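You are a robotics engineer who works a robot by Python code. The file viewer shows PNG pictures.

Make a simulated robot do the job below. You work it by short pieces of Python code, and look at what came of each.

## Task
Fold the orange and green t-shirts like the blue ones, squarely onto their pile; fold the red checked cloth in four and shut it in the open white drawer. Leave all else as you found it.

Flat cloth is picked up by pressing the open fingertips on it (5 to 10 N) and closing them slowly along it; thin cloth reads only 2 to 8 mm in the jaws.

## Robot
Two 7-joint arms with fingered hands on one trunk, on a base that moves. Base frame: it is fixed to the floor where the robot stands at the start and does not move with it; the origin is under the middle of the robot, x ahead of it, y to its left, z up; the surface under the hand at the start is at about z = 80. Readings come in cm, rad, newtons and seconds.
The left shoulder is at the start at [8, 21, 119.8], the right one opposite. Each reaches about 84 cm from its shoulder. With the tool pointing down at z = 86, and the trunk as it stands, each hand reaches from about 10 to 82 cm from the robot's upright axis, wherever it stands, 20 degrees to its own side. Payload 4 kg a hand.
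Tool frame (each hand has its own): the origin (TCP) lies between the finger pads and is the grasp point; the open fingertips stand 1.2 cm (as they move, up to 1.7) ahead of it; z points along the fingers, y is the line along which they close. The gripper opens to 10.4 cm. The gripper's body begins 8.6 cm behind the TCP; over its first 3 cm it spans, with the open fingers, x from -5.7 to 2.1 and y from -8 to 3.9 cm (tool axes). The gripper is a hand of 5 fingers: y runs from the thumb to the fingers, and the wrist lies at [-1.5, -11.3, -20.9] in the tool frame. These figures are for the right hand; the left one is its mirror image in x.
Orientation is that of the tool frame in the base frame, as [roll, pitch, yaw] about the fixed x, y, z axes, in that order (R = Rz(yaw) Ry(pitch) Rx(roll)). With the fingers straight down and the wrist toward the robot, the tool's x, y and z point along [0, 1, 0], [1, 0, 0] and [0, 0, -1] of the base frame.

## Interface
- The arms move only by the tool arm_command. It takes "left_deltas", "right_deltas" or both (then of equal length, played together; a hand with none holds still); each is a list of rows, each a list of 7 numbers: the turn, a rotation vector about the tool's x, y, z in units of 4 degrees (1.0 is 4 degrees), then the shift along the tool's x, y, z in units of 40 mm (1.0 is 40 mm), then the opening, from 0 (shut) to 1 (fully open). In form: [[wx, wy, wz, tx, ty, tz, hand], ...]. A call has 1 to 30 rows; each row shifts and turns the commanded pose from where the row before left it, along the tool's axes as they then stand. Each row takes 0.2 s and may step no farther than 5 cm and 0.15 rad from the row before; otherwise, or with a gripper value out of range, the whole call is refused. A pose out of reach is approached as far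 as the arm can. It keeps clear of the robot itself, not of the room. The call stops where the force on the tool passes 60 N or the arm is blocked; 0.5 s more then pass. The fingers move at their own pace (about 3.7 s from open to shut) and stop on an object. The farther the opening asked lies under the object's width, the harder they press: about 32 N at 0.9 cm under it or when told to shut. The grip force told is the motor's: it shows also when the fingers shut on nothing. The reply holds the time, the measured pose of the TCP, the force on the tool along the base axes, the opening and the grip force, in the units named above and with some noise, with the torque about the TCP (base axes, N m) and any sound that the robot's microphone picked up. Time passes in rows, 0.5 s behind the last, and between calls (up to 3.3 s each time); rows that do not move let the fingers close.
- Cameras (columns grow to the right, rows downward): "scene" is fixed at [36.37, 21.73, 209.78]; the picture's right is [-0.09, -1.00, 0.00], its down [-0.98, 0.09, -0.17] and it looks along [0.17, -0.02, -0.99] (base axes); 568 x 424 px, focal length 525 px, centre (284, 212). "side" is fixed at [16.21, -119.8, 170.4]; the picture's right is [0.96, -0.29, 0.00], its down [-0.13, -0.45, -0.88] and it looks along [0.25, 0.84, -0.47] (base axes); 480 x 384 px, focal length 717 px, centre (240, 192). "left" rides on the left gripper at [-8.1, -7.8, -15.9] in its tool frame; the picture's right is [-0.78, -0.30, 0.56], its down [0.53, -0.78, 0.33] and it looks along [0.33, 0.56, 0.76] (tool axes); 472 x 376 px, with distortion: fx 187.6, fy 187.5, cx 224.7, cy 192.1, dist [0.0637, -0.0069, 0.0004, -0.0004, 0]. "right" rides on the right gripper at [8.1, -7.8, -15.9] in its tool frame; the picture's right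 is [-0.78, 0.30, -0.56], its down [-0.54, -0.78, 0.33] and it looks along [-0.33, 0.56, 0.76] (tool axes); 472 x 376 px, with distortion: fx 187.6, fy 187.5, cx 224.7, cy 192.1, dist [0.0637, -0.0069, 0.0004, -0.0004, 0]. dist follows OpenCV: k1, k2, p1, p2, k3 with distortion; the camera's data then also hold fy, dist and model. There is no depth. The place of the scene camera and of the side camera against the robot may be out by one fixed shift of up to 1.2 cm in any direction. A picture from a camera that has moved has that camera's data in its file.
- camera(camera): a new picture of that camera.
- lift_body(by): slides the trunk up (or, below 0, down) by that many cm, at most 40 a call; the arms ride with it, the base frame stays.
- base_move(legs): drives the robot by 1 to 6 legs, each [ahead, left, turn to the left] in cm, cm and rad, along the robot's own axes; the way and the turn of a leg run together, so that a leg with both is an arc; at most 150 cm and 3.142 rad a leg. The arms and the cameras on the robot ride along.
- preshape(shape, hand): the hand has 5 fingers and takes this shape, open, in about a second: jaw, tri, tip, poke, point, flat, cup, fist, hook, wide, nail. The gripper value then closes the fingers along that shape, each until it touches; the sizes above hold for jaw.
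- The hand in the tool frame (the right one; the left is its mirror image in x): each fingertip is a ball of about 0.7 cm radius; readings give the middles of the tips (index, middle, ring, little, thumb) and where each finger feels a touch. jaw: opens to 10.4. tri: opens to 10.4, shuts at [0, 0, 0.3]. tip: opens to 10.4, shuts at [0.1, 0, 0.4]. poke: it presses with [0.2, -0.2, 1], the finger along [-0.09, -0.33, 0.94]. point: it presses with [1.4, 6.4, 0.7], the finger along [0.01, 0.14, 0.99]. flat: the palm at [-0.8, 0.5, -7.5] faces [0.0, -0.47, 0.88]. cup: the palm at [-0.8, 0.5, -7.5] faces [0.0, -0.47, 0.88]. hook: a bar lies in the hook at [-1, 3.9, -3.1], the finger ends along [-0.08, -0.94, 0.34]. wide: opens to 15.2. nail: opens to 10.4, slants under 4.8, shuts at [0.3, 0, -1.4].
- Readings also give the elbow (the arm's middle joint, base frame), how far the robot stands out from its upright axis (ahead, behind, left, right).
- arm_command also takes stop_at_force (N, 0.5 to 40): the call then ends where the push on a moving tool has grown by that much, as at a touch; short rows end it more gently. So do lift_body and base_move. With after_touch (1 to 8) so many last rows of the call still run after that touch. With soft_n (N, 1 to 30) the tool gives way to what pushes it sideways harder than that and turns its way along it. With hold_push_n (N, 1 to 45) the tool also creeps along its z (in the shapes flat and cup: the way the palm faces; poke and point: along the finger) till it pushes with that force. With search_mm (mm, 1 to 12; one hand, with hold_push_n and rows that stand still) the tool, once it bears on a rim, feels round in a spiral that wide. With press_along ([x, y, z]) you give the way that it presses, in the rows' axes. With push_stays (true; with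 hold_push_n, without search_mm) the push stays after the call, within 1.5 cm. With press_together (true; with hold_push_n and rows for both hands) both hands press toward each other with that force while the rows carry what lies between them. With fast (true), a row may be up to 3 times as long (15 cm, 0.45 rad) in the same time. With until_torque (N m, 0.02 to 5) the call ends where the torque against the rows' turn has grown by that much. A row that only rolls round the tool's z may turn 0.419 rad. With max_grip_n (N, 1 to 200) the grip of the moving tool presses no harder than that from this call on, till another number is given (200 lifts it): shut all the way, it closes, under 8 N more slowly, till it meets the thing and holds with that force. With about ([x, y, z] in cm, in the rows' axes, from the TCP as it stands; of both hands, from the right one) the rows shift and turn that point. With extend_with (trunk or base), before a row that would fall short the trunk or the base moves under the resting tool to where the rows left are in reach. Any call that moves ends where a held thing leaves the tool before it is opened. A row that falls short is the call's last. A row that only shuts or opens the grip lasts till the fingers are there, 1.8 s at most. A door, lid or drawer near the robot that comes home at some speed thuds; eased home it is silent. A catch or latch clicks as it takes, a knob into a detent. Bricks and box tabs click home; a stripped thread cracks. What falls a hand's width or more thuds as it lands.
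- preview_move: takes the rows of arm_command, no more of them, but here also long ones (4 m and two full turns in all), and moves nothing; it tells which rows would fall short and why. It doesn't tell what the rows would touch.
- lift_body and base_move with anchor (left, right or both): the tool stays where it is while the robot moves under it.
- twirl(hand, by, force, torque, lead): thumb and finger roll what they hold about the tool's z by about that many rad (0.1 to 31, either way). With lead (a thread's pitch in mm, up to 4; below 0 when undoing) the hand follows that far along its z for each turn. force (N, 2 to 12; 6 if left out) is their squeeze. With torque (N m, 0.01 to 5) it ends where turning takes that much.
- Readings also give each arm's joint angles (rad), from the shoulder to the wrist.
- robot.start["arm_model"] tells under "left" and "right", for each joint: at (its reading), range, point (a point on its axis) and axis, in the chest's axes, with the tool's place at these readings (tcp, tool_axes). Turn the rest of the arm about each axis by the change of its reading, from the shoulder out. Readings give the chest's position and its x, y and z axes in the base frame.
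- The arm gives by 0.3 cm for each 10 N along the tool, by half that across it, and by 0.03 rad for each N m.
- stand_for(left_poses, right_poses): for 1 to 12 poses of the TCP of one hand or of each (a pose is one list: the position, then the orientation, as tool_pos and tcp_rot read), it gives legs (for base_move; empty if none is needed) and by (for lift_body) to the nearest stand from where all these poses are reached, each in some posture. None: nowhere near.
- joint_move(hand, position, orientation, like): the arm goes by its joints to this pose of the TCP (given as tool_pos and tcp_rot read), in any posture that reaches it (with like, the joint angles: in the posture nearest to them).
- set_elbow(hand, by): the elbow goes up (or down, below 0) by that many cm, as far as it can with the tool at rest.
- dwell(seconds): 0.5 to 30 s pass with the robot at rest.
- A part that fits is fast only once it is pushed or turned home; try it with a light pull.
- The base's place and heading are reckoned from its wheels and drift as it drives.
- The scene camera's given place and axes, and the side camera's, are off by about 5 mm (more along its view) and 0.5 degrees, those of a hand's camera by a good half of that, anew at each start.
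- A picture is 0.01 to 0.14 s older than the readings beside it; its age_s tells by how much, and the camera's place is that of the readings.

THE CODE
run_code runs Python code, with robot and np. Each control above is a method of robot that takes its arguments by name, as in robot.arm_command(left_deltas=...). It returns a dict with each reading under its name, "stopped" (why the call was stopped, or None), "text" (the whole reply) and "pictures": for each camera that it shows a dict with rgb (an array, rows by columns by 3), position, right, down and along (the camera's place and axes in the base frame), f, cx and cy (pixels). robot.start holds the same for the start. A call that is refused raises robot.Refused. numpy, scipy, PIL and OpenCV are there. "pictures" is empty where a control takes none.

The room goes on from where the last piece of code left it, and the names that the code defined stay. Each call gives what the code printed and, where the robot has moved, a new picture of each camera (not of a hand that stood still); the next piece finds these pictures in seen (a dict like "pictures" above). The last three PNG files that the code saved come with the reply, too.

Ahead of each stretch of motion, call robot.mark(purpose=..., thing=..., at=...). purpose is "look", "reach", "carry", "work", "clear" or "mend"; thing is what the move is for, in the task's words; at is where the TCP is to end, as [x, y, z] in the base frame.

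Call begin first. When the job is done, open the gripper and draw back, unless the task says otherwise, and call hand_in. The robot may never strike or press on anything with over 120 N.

Request:
begin()

```text
The code runs in /workdir/runs/start0.
clock: 0.0
left_tool_pos: [31.8, 28.67, 94.79]
left_tcp_rot: [-3.14, 0.002, 1.571]
left_force: [0.0, 0.0, 0.0]
left_moment: [0.0, 0.0, 0.0]
left_grip_width: 10.37
left_grasp_force: 0.0
left_shape: jaw
left_fingertips: [[-0.62, 5.82, 0.33], [1.16, 5.92, 0.39], [2.86, 6.06, 0.01], [4.3, 5.66, -1.91], [-0.02, -5.93, 0.27]]
left_joint angles: [1.684, 0.157, -1.087, 2.477, 0.497, -1.918, -0.237]
left_elbow: [5.8, 24.5, 90.0]
right_tool_pos: [54.0, -3.35, 99.01]
right_tcp_rot: [-3.14, 0.002, 1.571]
right_force: [0.0, 0.0, 0.0]
right_moment: [0.0, 0.0, 0.0]
right_grip_width: 10.37
right_grasp_force: 0.0
right_shape: jaw
right_fingertips: [[0.52, 5.86, 0.27], [-1.14, 5.87, 0.35], [-2.87, 5.88, -0.04], [-4.32, 5.72, -1.88], [-0.02, -5.87, 0.16]]
right_joint angles: [-0.653, 0.78, 0.298, 1.639, -0.435, -1.738, 0.152]
right_elbow: [23.3, -8.5, 97.1]
trunk travel left (down, up): [-57.3, 26.7]
robot x, y, heading: [0.09, -0.13, -0.001]
stands out: [62.0, 27.0, 35.0, 30.0]
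chest position: [0.23, 0.1, 119.8]
chest axes: [[1.0, 0.0, -0.0019], [0.0, 1.0, -0.0008], [0.0019, 0.0008, 1.0]]
at 0 s; pictures: scene, right, left, side
```

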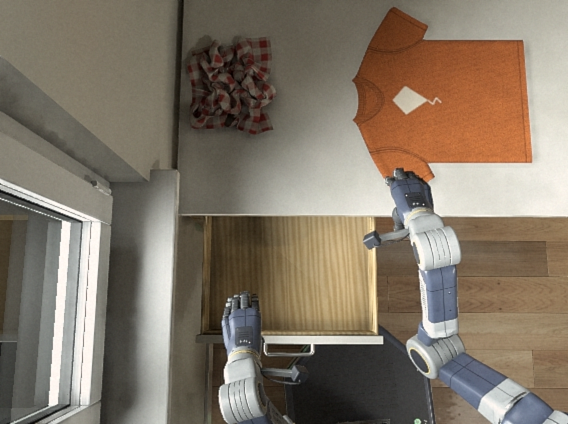

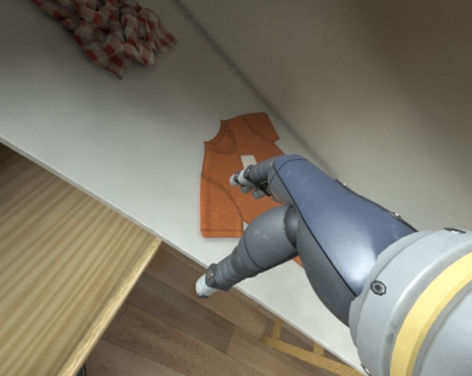

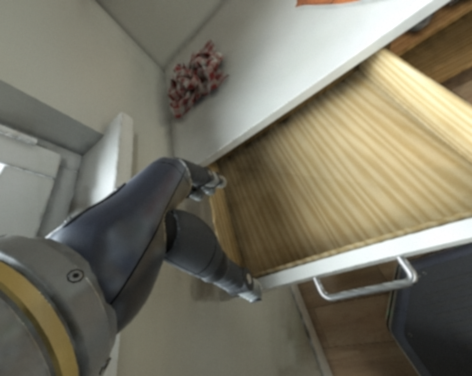

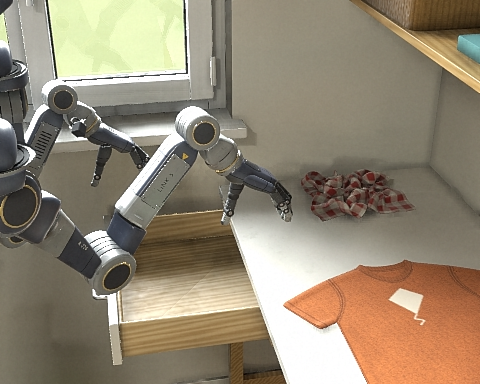

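```python
import numpy as np, cv2, json
from PIL import Image
s=robot.start
print(s.keys())
for k,v in s.items():
    if k not in('pictures','text'): print(k,v)
for k,p in s['pictures'].items():
    print(k,{a:(b if a!='rgb' else b.shape) for a,b in p.items()})
def save(p,name,sc=2,box=None):
    im=Image.fromarray(np.asarray(p['rgb']).astype(np.uint8))
    if box: im=im.crop(box)
    im.resize((int(im.width*sc),int(im.height*sc)),Image.BICUBIC).save(name)
save(s['pictures']['scene'],'a.png',2.5)
save(s['pictures']['side'],'b.png',2.5)
save(s['pictures']['right'],'c.png',2.5)
print([m for m in dir(robot) if not m.startswith('_')])
```

```text
dict_keys(['stopped', 'text', 'clock', 'left_tool_pos', 'left_tcp_rot', 'left_force', 'left_moment', 'left_grip_width', 'left_grasp_force', 'left_shape', 'left_fingertips', 'left_joint angles', 'left_elbow', 'right_tool_pos', 'right_tcp_rot', 'right_force', 'right_moment', 'right_grip_width', 'right_grasp_force', 'right_shape', 'right_fingertips', 'right_joint angles', 'right_elbow', 'trunk travel left (down, up)', 'robot x, y, heading', 'stands out', 'chest position', 'chest axes', 'pictures', 'arm_model'])
stopped None
clock 0.0
left_tool_pos [31.8, 28.67, 94.79]
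left_tcp_rot [-3.14, 0.002, 1.571]
left_force [0.0, 0.0, 0.0]
left_moment [0.0, 0.0, 0.0]
left_grip_width 10.37
left_grasp_force 0.0
left_shape jaw
left_fingertips [[-0.62, 5.82, 0.33], [1.16, 5.92, 0.39], [2.86, 6.06, 0.01], [4.3, 5.66, -1.91], [-0.02, -5.93, 0.27]]
left_joint angles [1.684, 0.157, -1.087, 2.477, 0.497, -1.918, -0.237]
left_elbow [5.8, 24.5, 90.0]
right_tool_pos [54.0, -3.35, 99.01]
right_tcp_rot [-3.14, 0.002, 1.571]
right_force [0.0, 0.0, 0.0]
right_moment [0.0, 0.0, 0.0]
right_grip_width 10.37
right_grasp_force 0.0
right_shape jaw
right_fingertips [[0.52, 5.86, 0.27], [-1.14, 5.87, 0.35], [-2.87, 5.88, -0.04], [-4.32, 5.72, -1.88], [-0.02, -5.87, 0.16]]
right_joint angles [-0.653, 0.78, 0.298, 1.639, -0.435, -1.738, 0.152]
right_elbow [23.3, -8.5, 97.1]
trunk travel left (down, up) [-57.3, 26.7]
robot x, y, heading [0.09, -0.13, -0.001]
stands out [62.0, 27.0, 35.0, 30.0]
chest position [0.23, 0.1, 119.8]
chest axes [[1.0, 0.0, -0.0019], [0.0, 1.0, -0.0008], [0.0019, 0.0008, 1.0]]
arm_model {'left': {'at': [1.68407, 0.15673, -1.08699, 2.4768, 0.49759, -1.91864, -0.23667], 'range': [[-1.8675, 1.8675], [-1.15192, 2.16421], [-2.56563, 2.56563], [0.03491, 2.56563], [-2.86234, 2.86234], [-2.00713, 2.00713], [-3.00197, 3.00197]], 'point': [[7.76, 20.89, 7.04], [7.77, 20.9, 0.04], [7.63, 22.3, -8.85], [5.64, 24.46, -29.74], [9.38, 25.51, -20.73], [20.05, 30.01, -3.93], [24.27, 30.01, -9.51]], 'axis': [[-0.0019, -0.0008, 1.0], [0.9936, 0.1131, 0.002], [0.0158, -0.1559, 0.9876], [0.5613, -0.816, -0.1378], [-0.5228, -0.2206, -0.8234], [0.1871, -0.9721, 0.1416], [-0.6037, 0.0, 0.7972]], 'slides': [False, False, False, False, False, False, False], 'tcp': [31.44, 28.51, -24.83], 'tool_axes': [[-0.0002, 1.0, -0.0001], [1.0, 0.0002, 0.0023], [0.0023, -0.0001, -1.0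]]}, 'right': {'at': [-0.65345, 0.78034, 0.29915, 1.63869, -0.43441, -1.73748, 0.15149], 'range': [[-1.8675, 1.8675], [-1.15192, 2.16421], [-2.56563, 2.56563], [0.03491, 2.56563], [-2.86234, 2.86234], [-2.00713, 2.00713], [-3.00197, 3.00197]], 'point': [[7.76, -21.11, 7.01], [7.77, -21.1, 0.01], [12.81, -17.24, -6.38], [23.14, -8.61, -22.62], [28.42, -8.06, -14.38], [42.24, -5.02, 0.32], [46.47, -5.01, -5.27]], 'axis': [[0.0019, 0.0008, -1.0], [0.608, -0.794, 0.0005], [0.5599, 0.4283, -0.7092], [0.4151, -0.8859, -0.2073], [0.6774, 0.1489, 0.7204], [0.121, -0.9885, 0.0905], [0.6031, 0.0008, -0.7976]], 'slides': [False, False, False, False, False, False, False], 'tcp': [53.62, -3.5, -20.59], 'tool_axes': [[-0.0007, 1.0, 0.0005], [1.0, 0.0007, 0.0016], [0.0016, 0.0005, -1.0]]}}
scene {'position': array([ 36.37,  21.73, 209.78]), 'right': array([-0.0912, -0.9958,  0.    ]), 'down': array([-0.9817,  0.0899, -0.1679]), 'along': array([ 0.1672, -0.0153, -0.9858]), 'f': 524.9, 'cx': 284.0, 'cy': 212.0, 'age_s': 0.094, 'rgb': (424, 568, 3)}
right {'position': array([ 46.16,   4.72, 114.87]), 'right': array([ 0.2985, -0.7754,  0.5564]), 'down': array([-0.7772, -0.5359, -0.3298]), 'along': array([ 0.554 , -0.334 , -0.7625]), 'f': 187.6, 'cx': 224.7, 'cy': 192.1, 'fy': 187.5, 'dist': array([ 0.0637, -0.0069,  0.0004, -0.0004,  0.    ]), 'model': 'radial', 'age_s': 0.131, 'rgb': (376, 472, 3)}
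left {'position': array([ 23.98,  20.59, 110.75]), 'right': array([-0.2969, -0.777 , -0.555 ]), 'down': array([-0.7778,  0.5339, -0.3313]), 'along': array([ 0.5539,  0.3334, -0.763 ]), 'f': 187.6, 'cx': 224.7, 'cy': 192.1, 'fy': 187.5, 'dist': array([ 0.0637, -0.0069,  0.0004, -0.0004,  0.    ]), 'model': 'radial', 'age_s': 0.094, 'rgb': (376, 472, 3)}
side {'position': array([  16.21, -119.8 ,  170.4 ]), 'right': array([ 0.9584, -0.2855,  0.    ]), 'down': array([-0.1349, -0.4529, -0.8813]), 'along': array([ 0.2516,  0.8446, -0.4726]), 'f': 716.6, 'cx': 240.0, 'cy': 192.0, 'age_s': 0.113, 'rgb': (384, 480, 3)}
['Refused', 'start']
at 0 s; pictures: a.png, b.png, c.png
```

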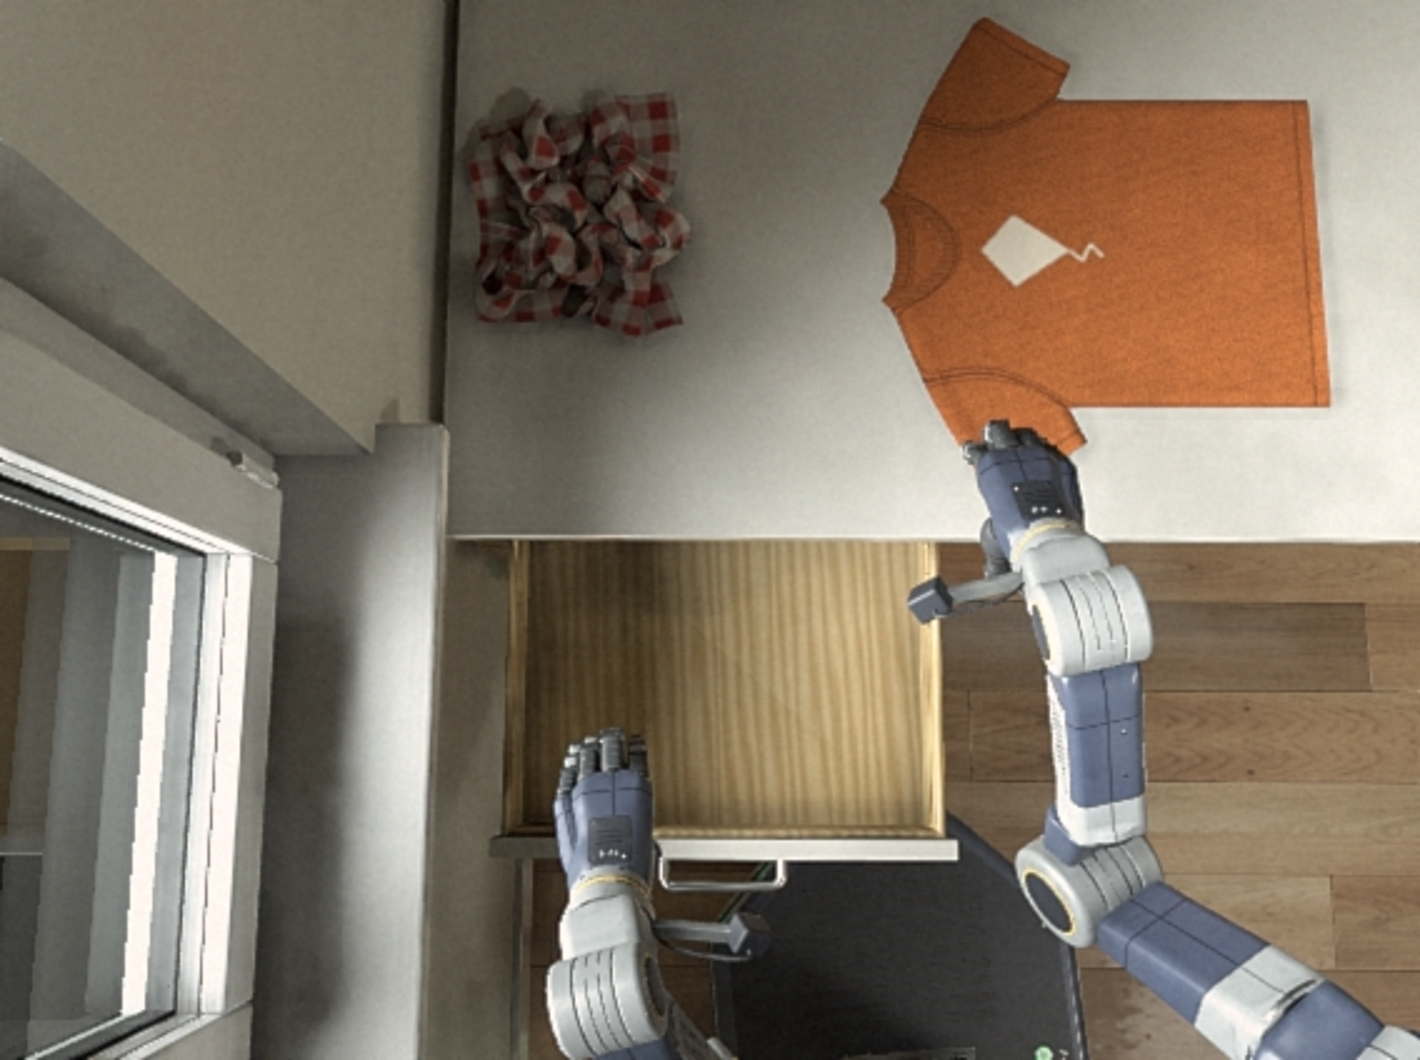

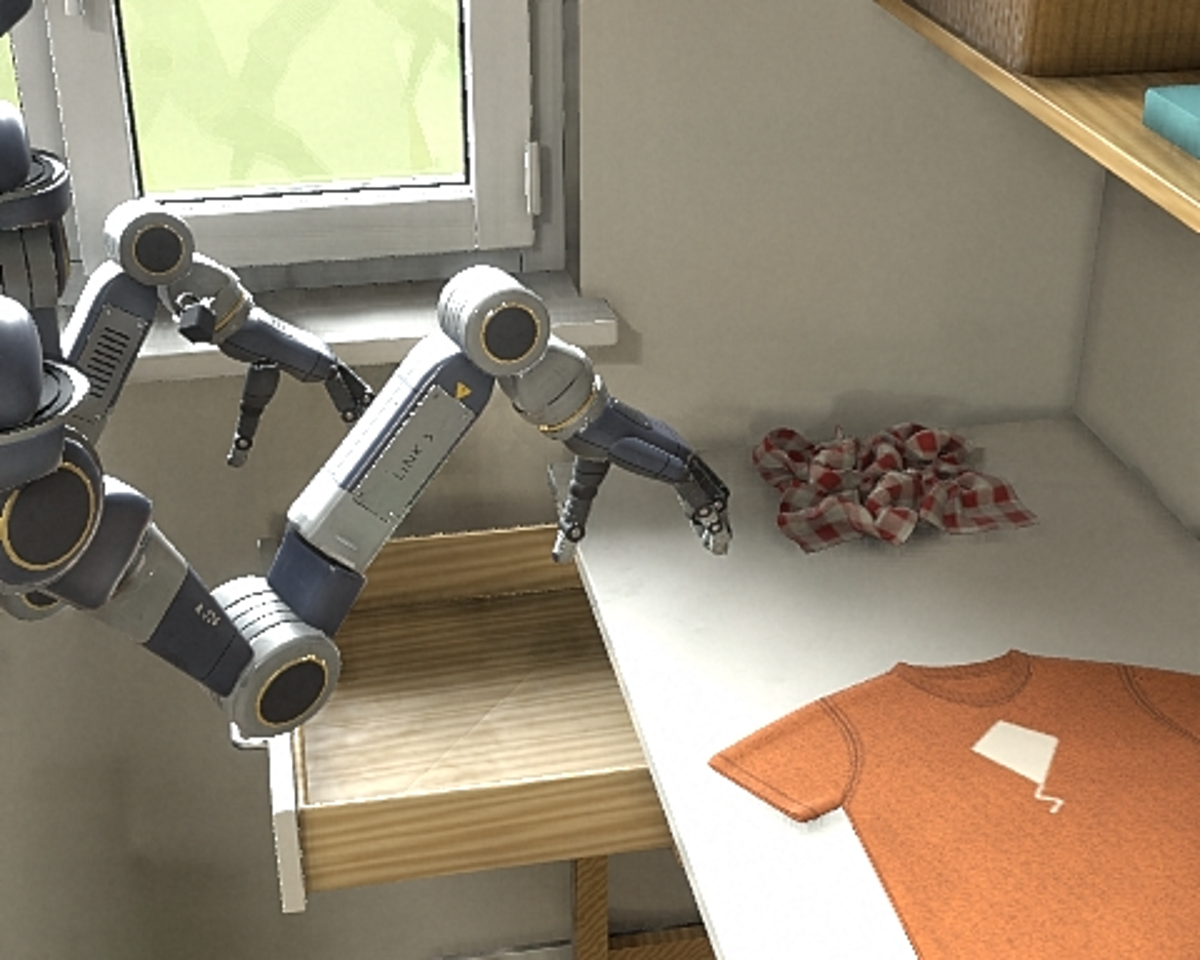

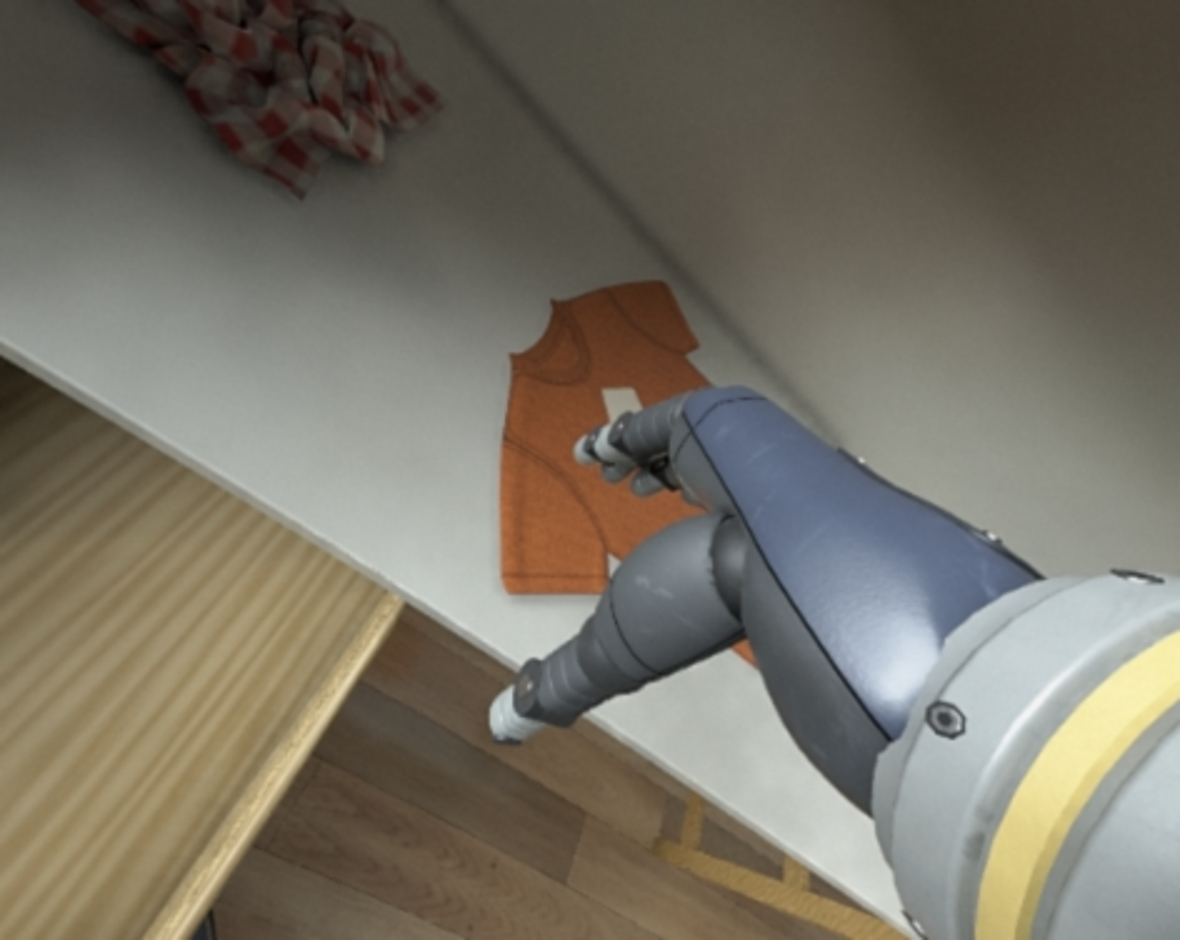

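```python
from scipy.spatial.transform import Rotation as Rot
def ray(p,u,v):
    if 'dist' in p and p.get('dist') is not None:
        K=np.array([[p['f'],0,p['cx']],[0,p.get('fy',p['f']),p['cy']],[0,0,1]])
        x,y=cv2.undistortPoints(np.array([[[u,v]]],float),K,np.array(p['dist']))[0,0]
    else:
        x=(u-p['cx'])/p['f']; y=(v-p['cy'])/p['f']
    return np.array(p['along'])+x*np.array(p['right'])+y*np.array(p['down'])
def bp(p,u,v,z=80):
    d=ray(p,u,v); o=np.array(p['position']); return o+d*(z-o[2])/d[2]
def proj(p,X):
    X=np.atleast_2d(np.array(X,float))-np.array(p['position'])
    z=X@np.array(p['along']); x=X@np.array(p['right'])/z; y=X@np.array(p['down'])/z
    if 'dist' in p and p.get('dist') is not None:
        k1,k2,p1,p2,k3=p['dist']; r2=x*x+y*y; f=1+k1*r2+k2*r2*r2+k3*r2**3
        x,y=x*f+2*p1*x*y+p2*(r2+2*x*x), y*f+p1*(r2+2*y*y)+2*p2*x*y
    return np.stack([p['cx']+p['f']*x,p['cy']+p.get('fy',p['f'])*y,z],-1)
def tri(obs):
    A=np.zeros((3,3));b=np.zeros(3)
    for p,u,v in obs:
        d=ray(p,u,v);d/=np.linalg.norm(d);M=np.eye(3)-np.outer(d,d);A+=M;b+=M@np.array(p['position'])
    X=np.linalg.solve(A,b)
    return X,[np.round(proj(p,X)[0,:2]-[u,v],1) for p,u,v in obs]
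np.set_printoptions(precision=2,suppress=True,linewidth=150)
P0=s['pictures']; sc=P0['scene']; sd=P0['side']
for n,(u,v) in dict(edgeL=(447,538),edgeR=(1419,543),hemN=(1330,406),hemF=(1307,101),pitF=(1058,99),pitN=(1070,406),slF1=(1070,66),slF2=(985,17),slN1=(1086,441),neckF=(882,201),neckN=(883,300),c1=(676,93),c2=(682,322),c3=(478,320),c4=(470,160),wallfar=(460,0)).items():
    print(n,bp(sc,u/2.5-.3,v/2.5-.3))
f=lambda u,v:(u/2.5-.3,v/2.5-.3)
print('neckF',tri([(sc,*f(882,201)),(sd,*f(1015,650)),(P0['right'],*f(553,300))]))
print('neckN',tri([(sc,*f(883,300)),(sd,*f(897,663)),(P0['right'],*f(511,353))]))
print('slN1',tri([(sc,*f(1086,441)),(sd,*f(803,821))]))
print('drawer front corner top',tri([(sc,*f(957,841)),(sd,*f(302,812))]))
print('back corner',bp(sd,*f(1075,412)), bp(sd,*f(1199,530)))
print('slN2',bp(sd,*f(709,764)))
```

```text
edgeL [60.06 46.11 80.  ]
edgeR [ 50.67 -50.81  80.  ]
hemN [ 65.47 -44.34  80.  ]
hemF [ 98.73 -47.59  80.  ]
pitF [101.37 -21.28  80.  ]
pitN [ 67.89 -17.94  80.  ]
slF1 [105.01 -23.07  80.  ]
slF2 [111.48 -14.75  80.  ]
slN1 [ 64.11 -19.06  80.  ]
neckF [91.66 -1.35 80.  ]
neckN [80.86 -0.23 80.  ]
c1 [105.75  19.09  80.  ]
c2 [80.4  20.68 80.  ]
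c3 [82.53 41.61 80.  ]
c4 [100.17  41.37  80.  ]
wallfar [118.61  41.33  80.  ]
neckF (array([90.86, -1.16, 80.77]), [array([-0. ,  1.7]), array([ 1.6, -0.3]), array([-0. , -0.6])])
neckN (array([80.  , -0.01, 80.89]), [array([-0. ,  2.1]), array([ 2.5, -0.9]), array([-0.4, -0. ])])
slN1 (array([ 63.34, -18.53,  81.22]), [array([-0.3,  2. ]), array([ 2.6, -0.7])])
drawer front corner top (array([25.89, -1.62, 77.51]), [array([-0. , -0.4]), array([-0.5,  0.1])])
back corner [121.38  42.22  80.  ] [119.55  14.27  80.  ]
slN2 [58.78 -8.16 80.  ]
at 0 s; pictures: none, as the robot has not moved
```

```python
def save(p,name,sc=2,box=None,gam=1.0):
    a=np.asarray(p['rgb']).astype(float)/255
    im=Image.fromarray((np.clip(a,0,1)**gam*255).astype(np.uint8))
    if box: im=im.crop(box)
    im.resize((int(im.width*sc),int(im.height*sc)),Image.BICUBIC).save(name)
save(P0['left'],'a.png',2.5,gam=.7)
save(P0['side'],'b.png',6,(280,0,480,240),gam=.7)
save(P0['scene'],'c.png',9,(175,20,295,150),gam=.55)
```

```text
at 0 s; pictures: a.png, b.png, c.png
```

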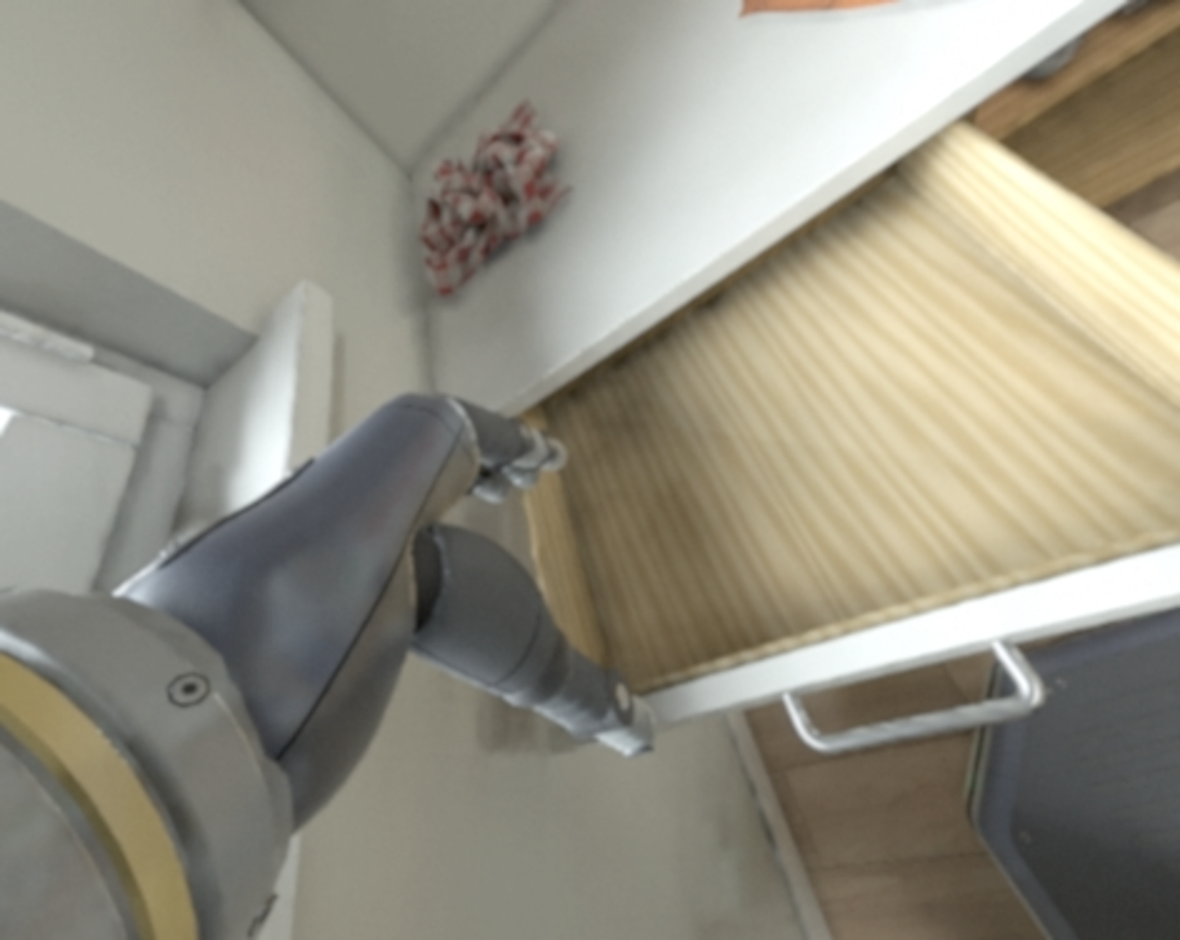

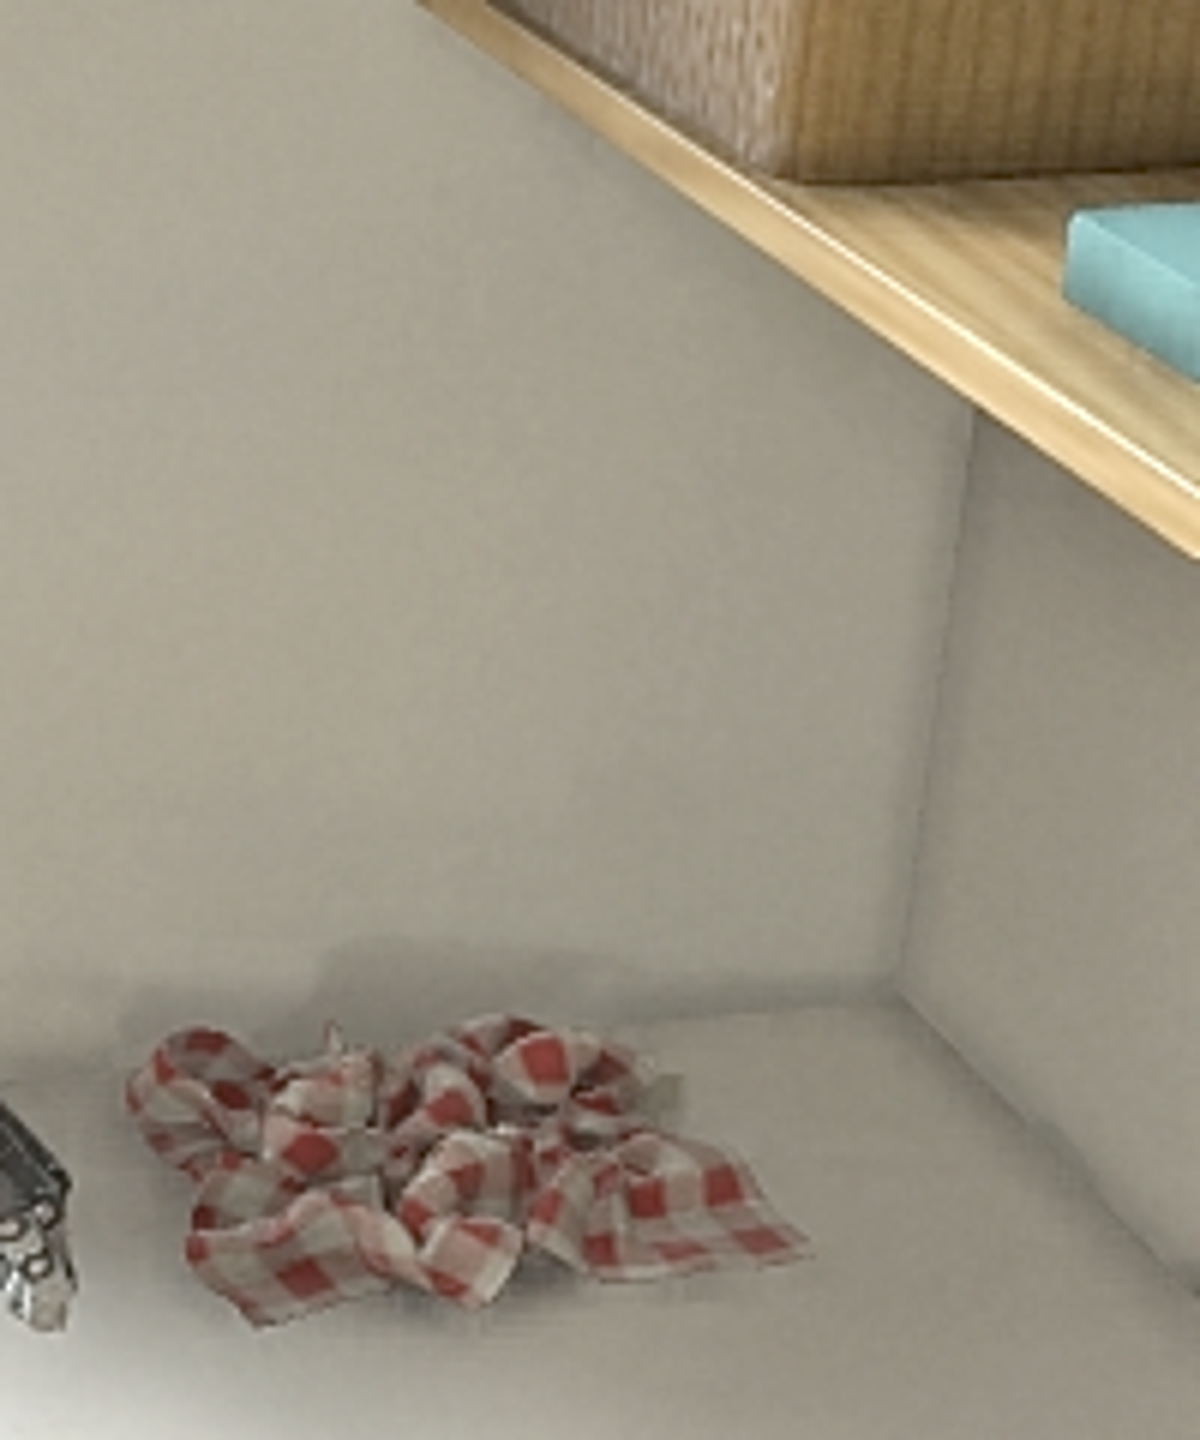

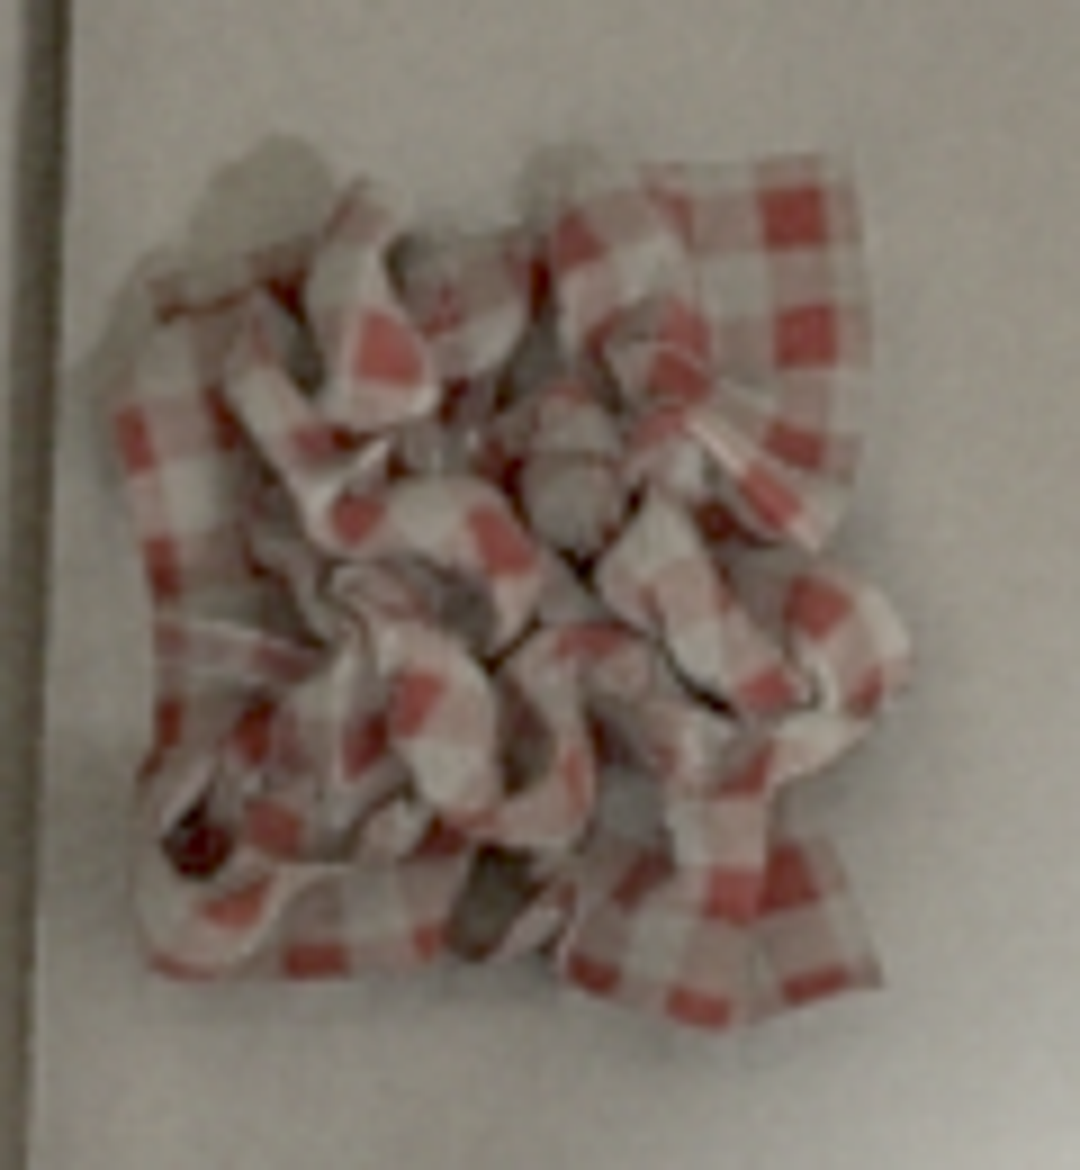

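```python
TH=np.radians(-5.5)
RD=Rot.from_euler('z',TH).as_matrix()
def D2B(p): return RD@np.array(p,float)
def B2D(p): return RD.T@np.array(p,float)
print(B2D(bp(P0['right'],*f(660,850),z=0)),B2D(bp(P0['right'],*f(700,795),z=0)))
def show(r,keys=None):
    print('stopped',r['stopped'],'t',r['clock'],'base',r['robot x, y, heading'],'chest',r['chest position'],'out',r['stands out'])
    for h in('left','right'):
        print(h,'D',B2D(r[h+'_tool_pos']),'rot',r[h+'_tcp_rot'],'F',r[h+'_force'],'w',r[h+'_grip_width'],'gf',r[h+'_grasp_force'],'elb',B2D(r[h+'_elbow']),'q',r[h+'_joint angles'])
t=D2B([3,-22,0])
robot.mark(purpose='reach',thing='orange t-shirt',at=list(t+D2B([54,-3.3,99])))
r=robot.base_move(legs=[[t[0],t[1],TH]])
show(r);print(r['text'])
```

```text
[  59.51 -104.31    0.  ] [  76.36 -115.23    0.  ]
stopped None t 2.1 base [-0.67, -21.82, -0.094] chest [-0.1, -22.04, 119.8] out [62.0, 27.0, 35.0, 30.0]
left D [33.6   6.57 94.83] rot [-3.14, 0.002, 1.473] F [-1.3, 0.6, -0.6] w 10.37 gf 0.1 elb [ 7.58  2.64 90.  ] q [1.682, 0.159, -1.087, 2.477, 0.499, -1.92, -0.234]
right D [ 55.8  -25.45  98.97] rot [-3.138, 0.0, 1.475] F [0.3, -0.3, -0.4] w 10.37 gf 0.1 elb [ 25.13 -30.43  97.2 ] q [-0.653, 0.78, 0.298, 1.637, -0.435, -1.738, 0.152]
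clock: 2.1
left_tool_pos: [34.08, 3.32, 94.83]
left_tcp_rot: [-3.14, 0.002, 1.473]
left_force: [-1.3, 0.6, -0.6]
left_moment: [-0.3, -0.37, 0.0]
left_grip_width: 10.37
left_grasp_force: 0.1
left_shape: jaw
left_fingertips: [[-0.62, 5.82, 0.33], [1.16, 5.92, 0.39], [2.86, 6.06, 0.01], [4.3, 5.66, -1.91], [-0.02, -5.93, 0.27]]
left_joint angles: [1.682, 0.159, -1.087, 2.477, 0.499, -1.92, -0.234]
left_elbow: [7.8, 1.9, 90.0]
right_tool_pos: [53.1, -30.68, 98.97]
right_tcp_rot: [-3.138, 0.0, 1.475]
right_force: [0.3, -0.3, -0.4]
right_moment: [0.08, -0.12, 0.23]
right_grip_width: 10.37
right_grasp_force: 0.1
right_shape: jaw
right_fingertips: [[0.52, 5.86, 0.27], [-1.14, 5.87, 0.35], [-2.87, 5.88, -0.04], [-4.32, 5.72, -1.88], [-0.02, -5.87, 0.16]]
right_joint angles: [-0.653, 0.78, 0.298, 1.637, -0.435, -1.738, 0.152]
right_elbow: [22.1, -32.7, 97.2]
trunk travel left (down, up): [-57.3, 26.7]
robot x, y, heading: [-0.67, -21.82, -0.094]
stands out: [62.0, 27.0, 35.0, 30.0]
chest position: [-0.1, -22.04, 119.8]
chest axes: [[0.9953, -0.0969, -0.002], [0.0969, 0.9953, 0.0002], [0.0019, -0.0004, 1.0]]
at 2 s; pictures: scene, right, left, side
```

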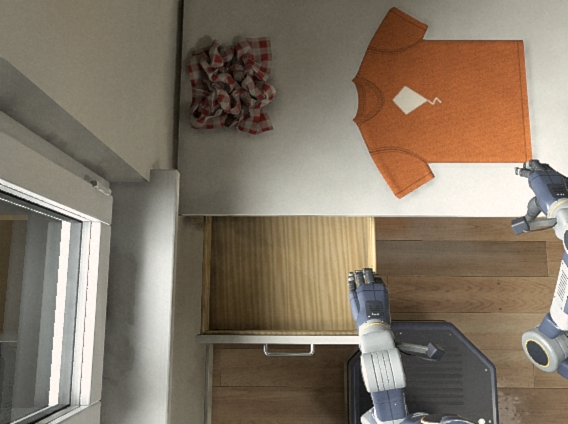

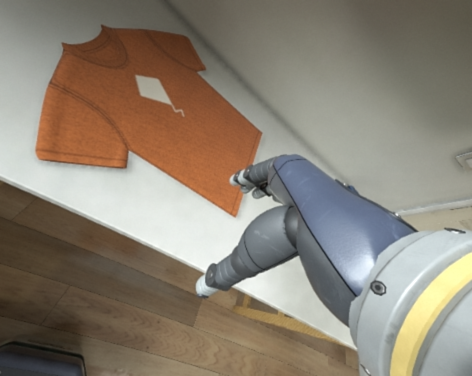

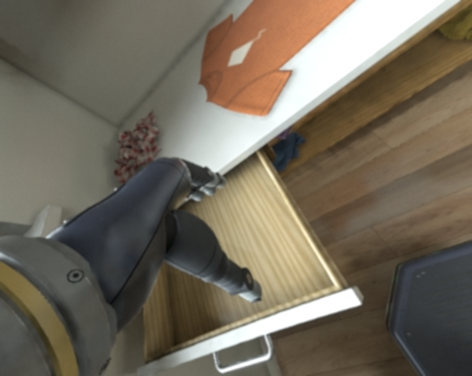

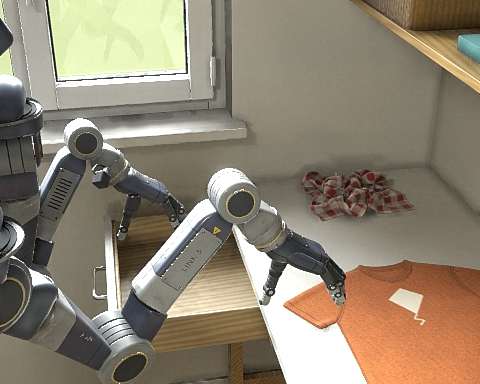

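```python
P1=dict(seen)
save(P1['left'],'a.png',5,(236,0,472,200),gam=.6)
save(P1['right'],'b.png',3,gam=.7)
```

```text
at 2 s; pictures: a.png, b.png
```

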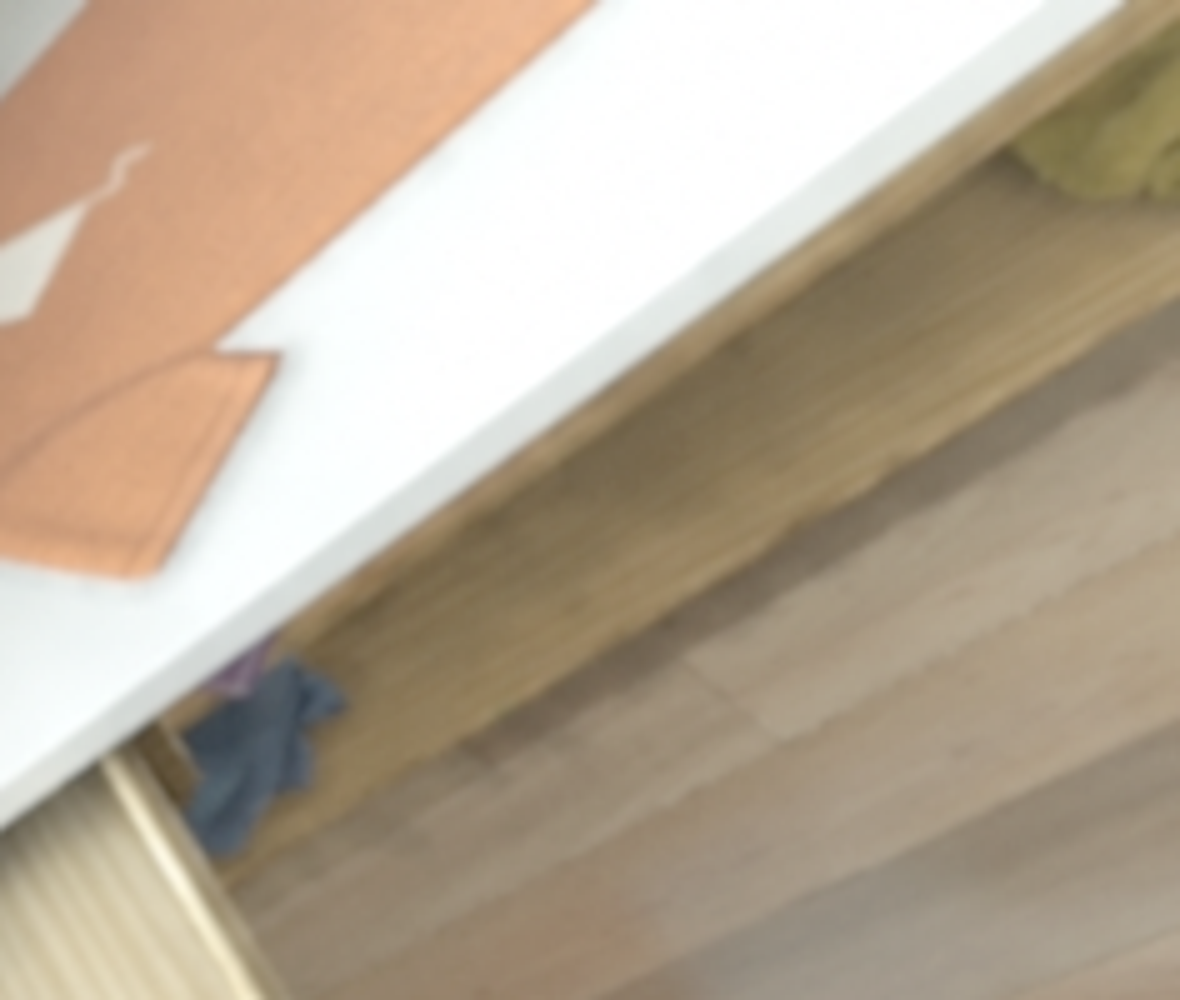

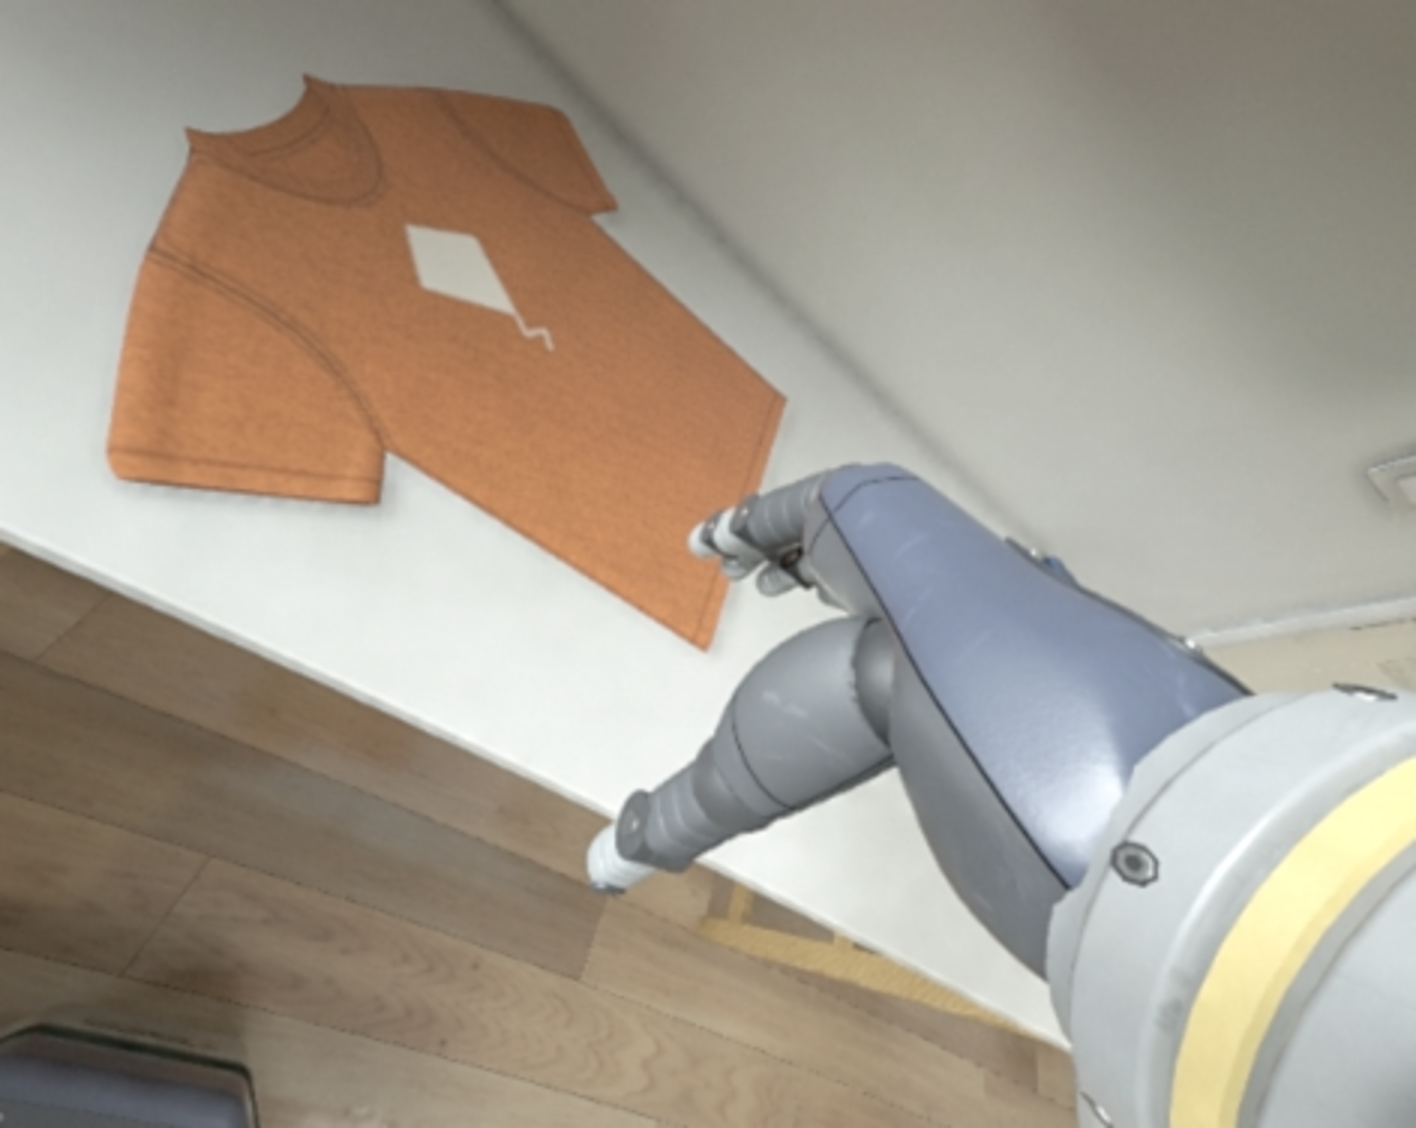

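```python
from scipy.spatial.transform import Slerp
from scipy.interpolate import PchipInterpolator
R0=np.array([[0,1,0],[1,0,0],[0,0,-1.]])
def Rz(a): return Rot.from_euler('z',a,degrees=True).as_matrix()
def Ry(a): return Rot.from_euler('y',a,degrees=True).as_matrix()
def Rx(a): return Rot.from_euler('x',a,degrees=True).as_matrix()
def ori(yaw=0,pitch=0,roll=0):
    # desk frame; pitch>0: fingers lean forward (away from wrist); roll about forward axis
    return Rz(yaw)@Ry(-pitch)@Rx(roll)@R0
LAST=r
def pose(h,rr=None):
    rr=rr or LAST
    return B2D(rr[h+'_tool_pos']), RD.T@Rot.from_euler('xyz',rr[h+'_tcp_rot']).as_matrix()
GR={'left':1.0,'right':1.0}
def rows_of(p0,R0_,Ps,Rs,gs):
    rows=[];p=np.array(p0);R=R0_
    for q,S,g in zip(Ps,Rs,gs):
        w=Rot.from_matrix(R.T@S).as_rotvec()/np.radians(4); t=R.T@(np.array(q)-p)/4
        rows.append([*map(float,w),*map(float,t),float(np.clip(g,0,1))]);p=np.array(q);R=S
    return rows
def sample(way,n,ease=True,lin=False):
    # way: list of (p,R,g); returns n poses spaced by a mixed length, smooth through the waypoints
    P=np.array([w[0] for w in way],float);Rs=Rot.from_matrix([w[1] for w in way]);G=np.array([w[2] for w in way],float)
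    d=np.maximum(np.linalg.norm(np.diff(P,axis=0),axis=1),(Rs[:-1].inv()*Rs[1:]).magnitude()*30)+1e-4
    s_=np.r_[0,np.cumsum(d)]
    if n is None: return s_[-1]
    tt=np.arange(1,n+1)/n
    if ease and n>3:
        v=np.minimum(1,np.minimum(np.arange(1,n+1),np.arange(n,0,-1))/2.0); tt=np.cumsum(v)/v.sum()
    ss=np.clip(tt*s_[-1],0,s_[-1])
    Pi=np.stack([np.interp(ss,s_,P[:,k]) for k in range(3)],1) if (lin or len(way)<3) else PchipInterpolator(s_,P)(ss)
    return Pi,Slerp(s_,Rs)(ss).as_matrix(),np.interp(ss,s_,G)
def plan(ways,step=3.5,n=None,lin=False,start=None):
    full={}
    for h,w in ways.items():
        p,R=(start[h] if start and h in start else pose(h)); cur=(p,R,GR[h]); L=[cur]
        for x in w:
            x=list(x)+[None]*(3-len(x))
            cur=(np.array(x[0],float) if x[0] is not None else cur[0],x[1] if x[1] is not None else cur[1],x[2] if x[2] is not None else cur[2]);L.append(cur)
        full[h]=L
    if n is None:
        n=max(1,int(np.ceil(max(sample(L,None) for L in full.values())/step))); n+= 1 if n>2 else 0
    out={}
    for h,L in full.items():
        Ps,Rs,gs=sample(L,n,lin=lin); out[h]=rows_of(L[0][0],L[0][1],Ps,Rs,gs)
    return out
def prev(rows):
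    rr=robot.preview_move(**{h+'_deltas':v for h,v in rows.items()}); print(rr['text'][:900]); return rr
def run(rows,quiet=False,**kw):
    global LAST
    n=len(next(iter(rows.values())))
    for i in range(0,n,30):
        rr=robot.arm_command(**{h+'_deltas':v[i:i+30] for h,v in rows.items()},**kw); LAST=rr
        for h,v in rows.items(): GR[h]=v[i:i+30][-1][6]
        if rr['stopped']: break
    if not quiet: show(rr)
    return rr
def mark(purpose,thing,p): robot.mark(purpose=purpose,thing=thing,at=[float(x) for x in D2B(p)])
CAMT={'right':(np.array([8.1,-7.8,-15.9]),np.array([-0.78,0.30,-0.56]),np.array([-0.54,-0.78,0.33]),np.array([-0.33,0.56,0.76])),
      'left':(np.array([-8.1,-7.8,-15.9]),np.array([-0.78,-0.30,0.56]),np.array([0.53,-0.78,0.33]),np.array([0.33,0.56,0.76]))}
def vcam(h,p,R):
    c=dict(P0[h]);o,a,b,d=CAMT[h];RB=RD@R
    c.update(position=D2B(p)+RB@o,right=RB@a,down=RB@b,along=RB@d);return c
for yaw,pit in[(-50,0),(-60,15),(-75,20)]:
    c=vcam('right',[58,-45,112],ori(yaw,pit))
    print(yaw,pit,[tuple(proj(c,D2B(x))[0,:2].round()) for x in([55,-60,80],[115,-60,80],[55,-110,80],[115,-110,80],[55,-170,80],[115,-170,80])])
rows=plan({'right':[([58,-45,112],ori(-60,15))]});prev(rows);print(len(rows['right']))
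print(B2D(bp(P1['right'],350,188,z=84)))
```

```text
-50 0 [(np.float64(203.0), np.float64(239.0)), (np.float64(124.0), np.float64(54.0)), (np.float64(293.0), np.float64(193.0)), (np.float64(238.0), np.float64(78.0)), (np.float64(341.0), np.float64(170.0)), (np.float64(299.0), np.float64(89.0))]
-60 15 [(np.float64(185.0), np.float64(261.0)), (np.float64(55.0), np.float64(83.0)), (np.float64(257.0), np.float64(197.0)), (np.float64(183.0), np.float64(101.0)), (np.float64(288.0), np.float64(170.0)), (np.float64(238.0), np.float64(107.0))]
-75 20 [(np.float64(171.0), np.float64(259.0)), (np.float64(-61.0), np.float64(75.0)), (np.float64(226.0), np.float64(180.0)), (np.float64(125.0), np.float64(85.0)), (np.float64(249.0), np.float64(148.0)), (np.float64(188.0), np.float64(87.0))]
every row is in reach
right fingertips at the last pose, as now bent (base frame): [[56.2, -55.2, 113.3], [54.7, -56.0, 113.2], [53.1, -56.7, 113.6], [51.4, -56.6, 115.4], [50.9, -45.2, 110.4]]
11
[107.75 -82.26  84.  ]
at 2 s; pictures: scene, side
```

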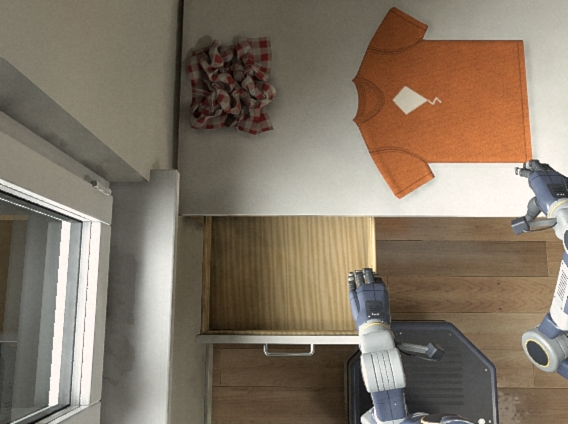

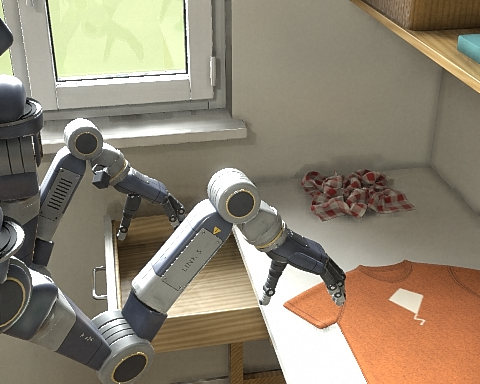

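```python
rows=plan({'right':[([60,-52,110],ori(-65,8))]});prev(rows)
mark('look','blue t-shirts',[60,-52,110])
r=run(rows)
P2=robot.camera(camera='right')['pictures']
save(P2['right'],'a.png',3,gam=.8)
```

```text
every row is in reach
right fingertips at the last pose, as now bent (base frame): [[57.1, -62.7, 110.6], [55.5, -63.4, 110.5], [53.9, -63.9, 110.9], [52.3, -64.0, 112.8], [52.6, -52.0, 109.1]]
stopped None t 5.5 base [-0.68, -21.81, -0.093] chest [-0.07, -21.96, 119.8] out [62.0, 27.0, 35.0, 38.0]
left D [33.59  6.67 94.81] rot [-3.14, 0.002, 1.475] F [-1.6, -0.1, 0.0] w 10.37 gf 0.0 elb [ 7.58  2.64 90.  ] q [1.684, 0.159, -1.086, 2.478, 0.499, -1.92, -0.234]
right D [ 59.82 -51.95 110.1 ] rot [3.002, -0.002, 0.342] F [0.2, 0.4, -0.4] w 10.37 gf 0.0 elb [ 34.88 -35.72 105.  ] q [-0.258, 1.121, 0.283, 1.389, -1.044, -1.854, 0.569]
at 5 s; pictures: scene, right, side, a.png
```

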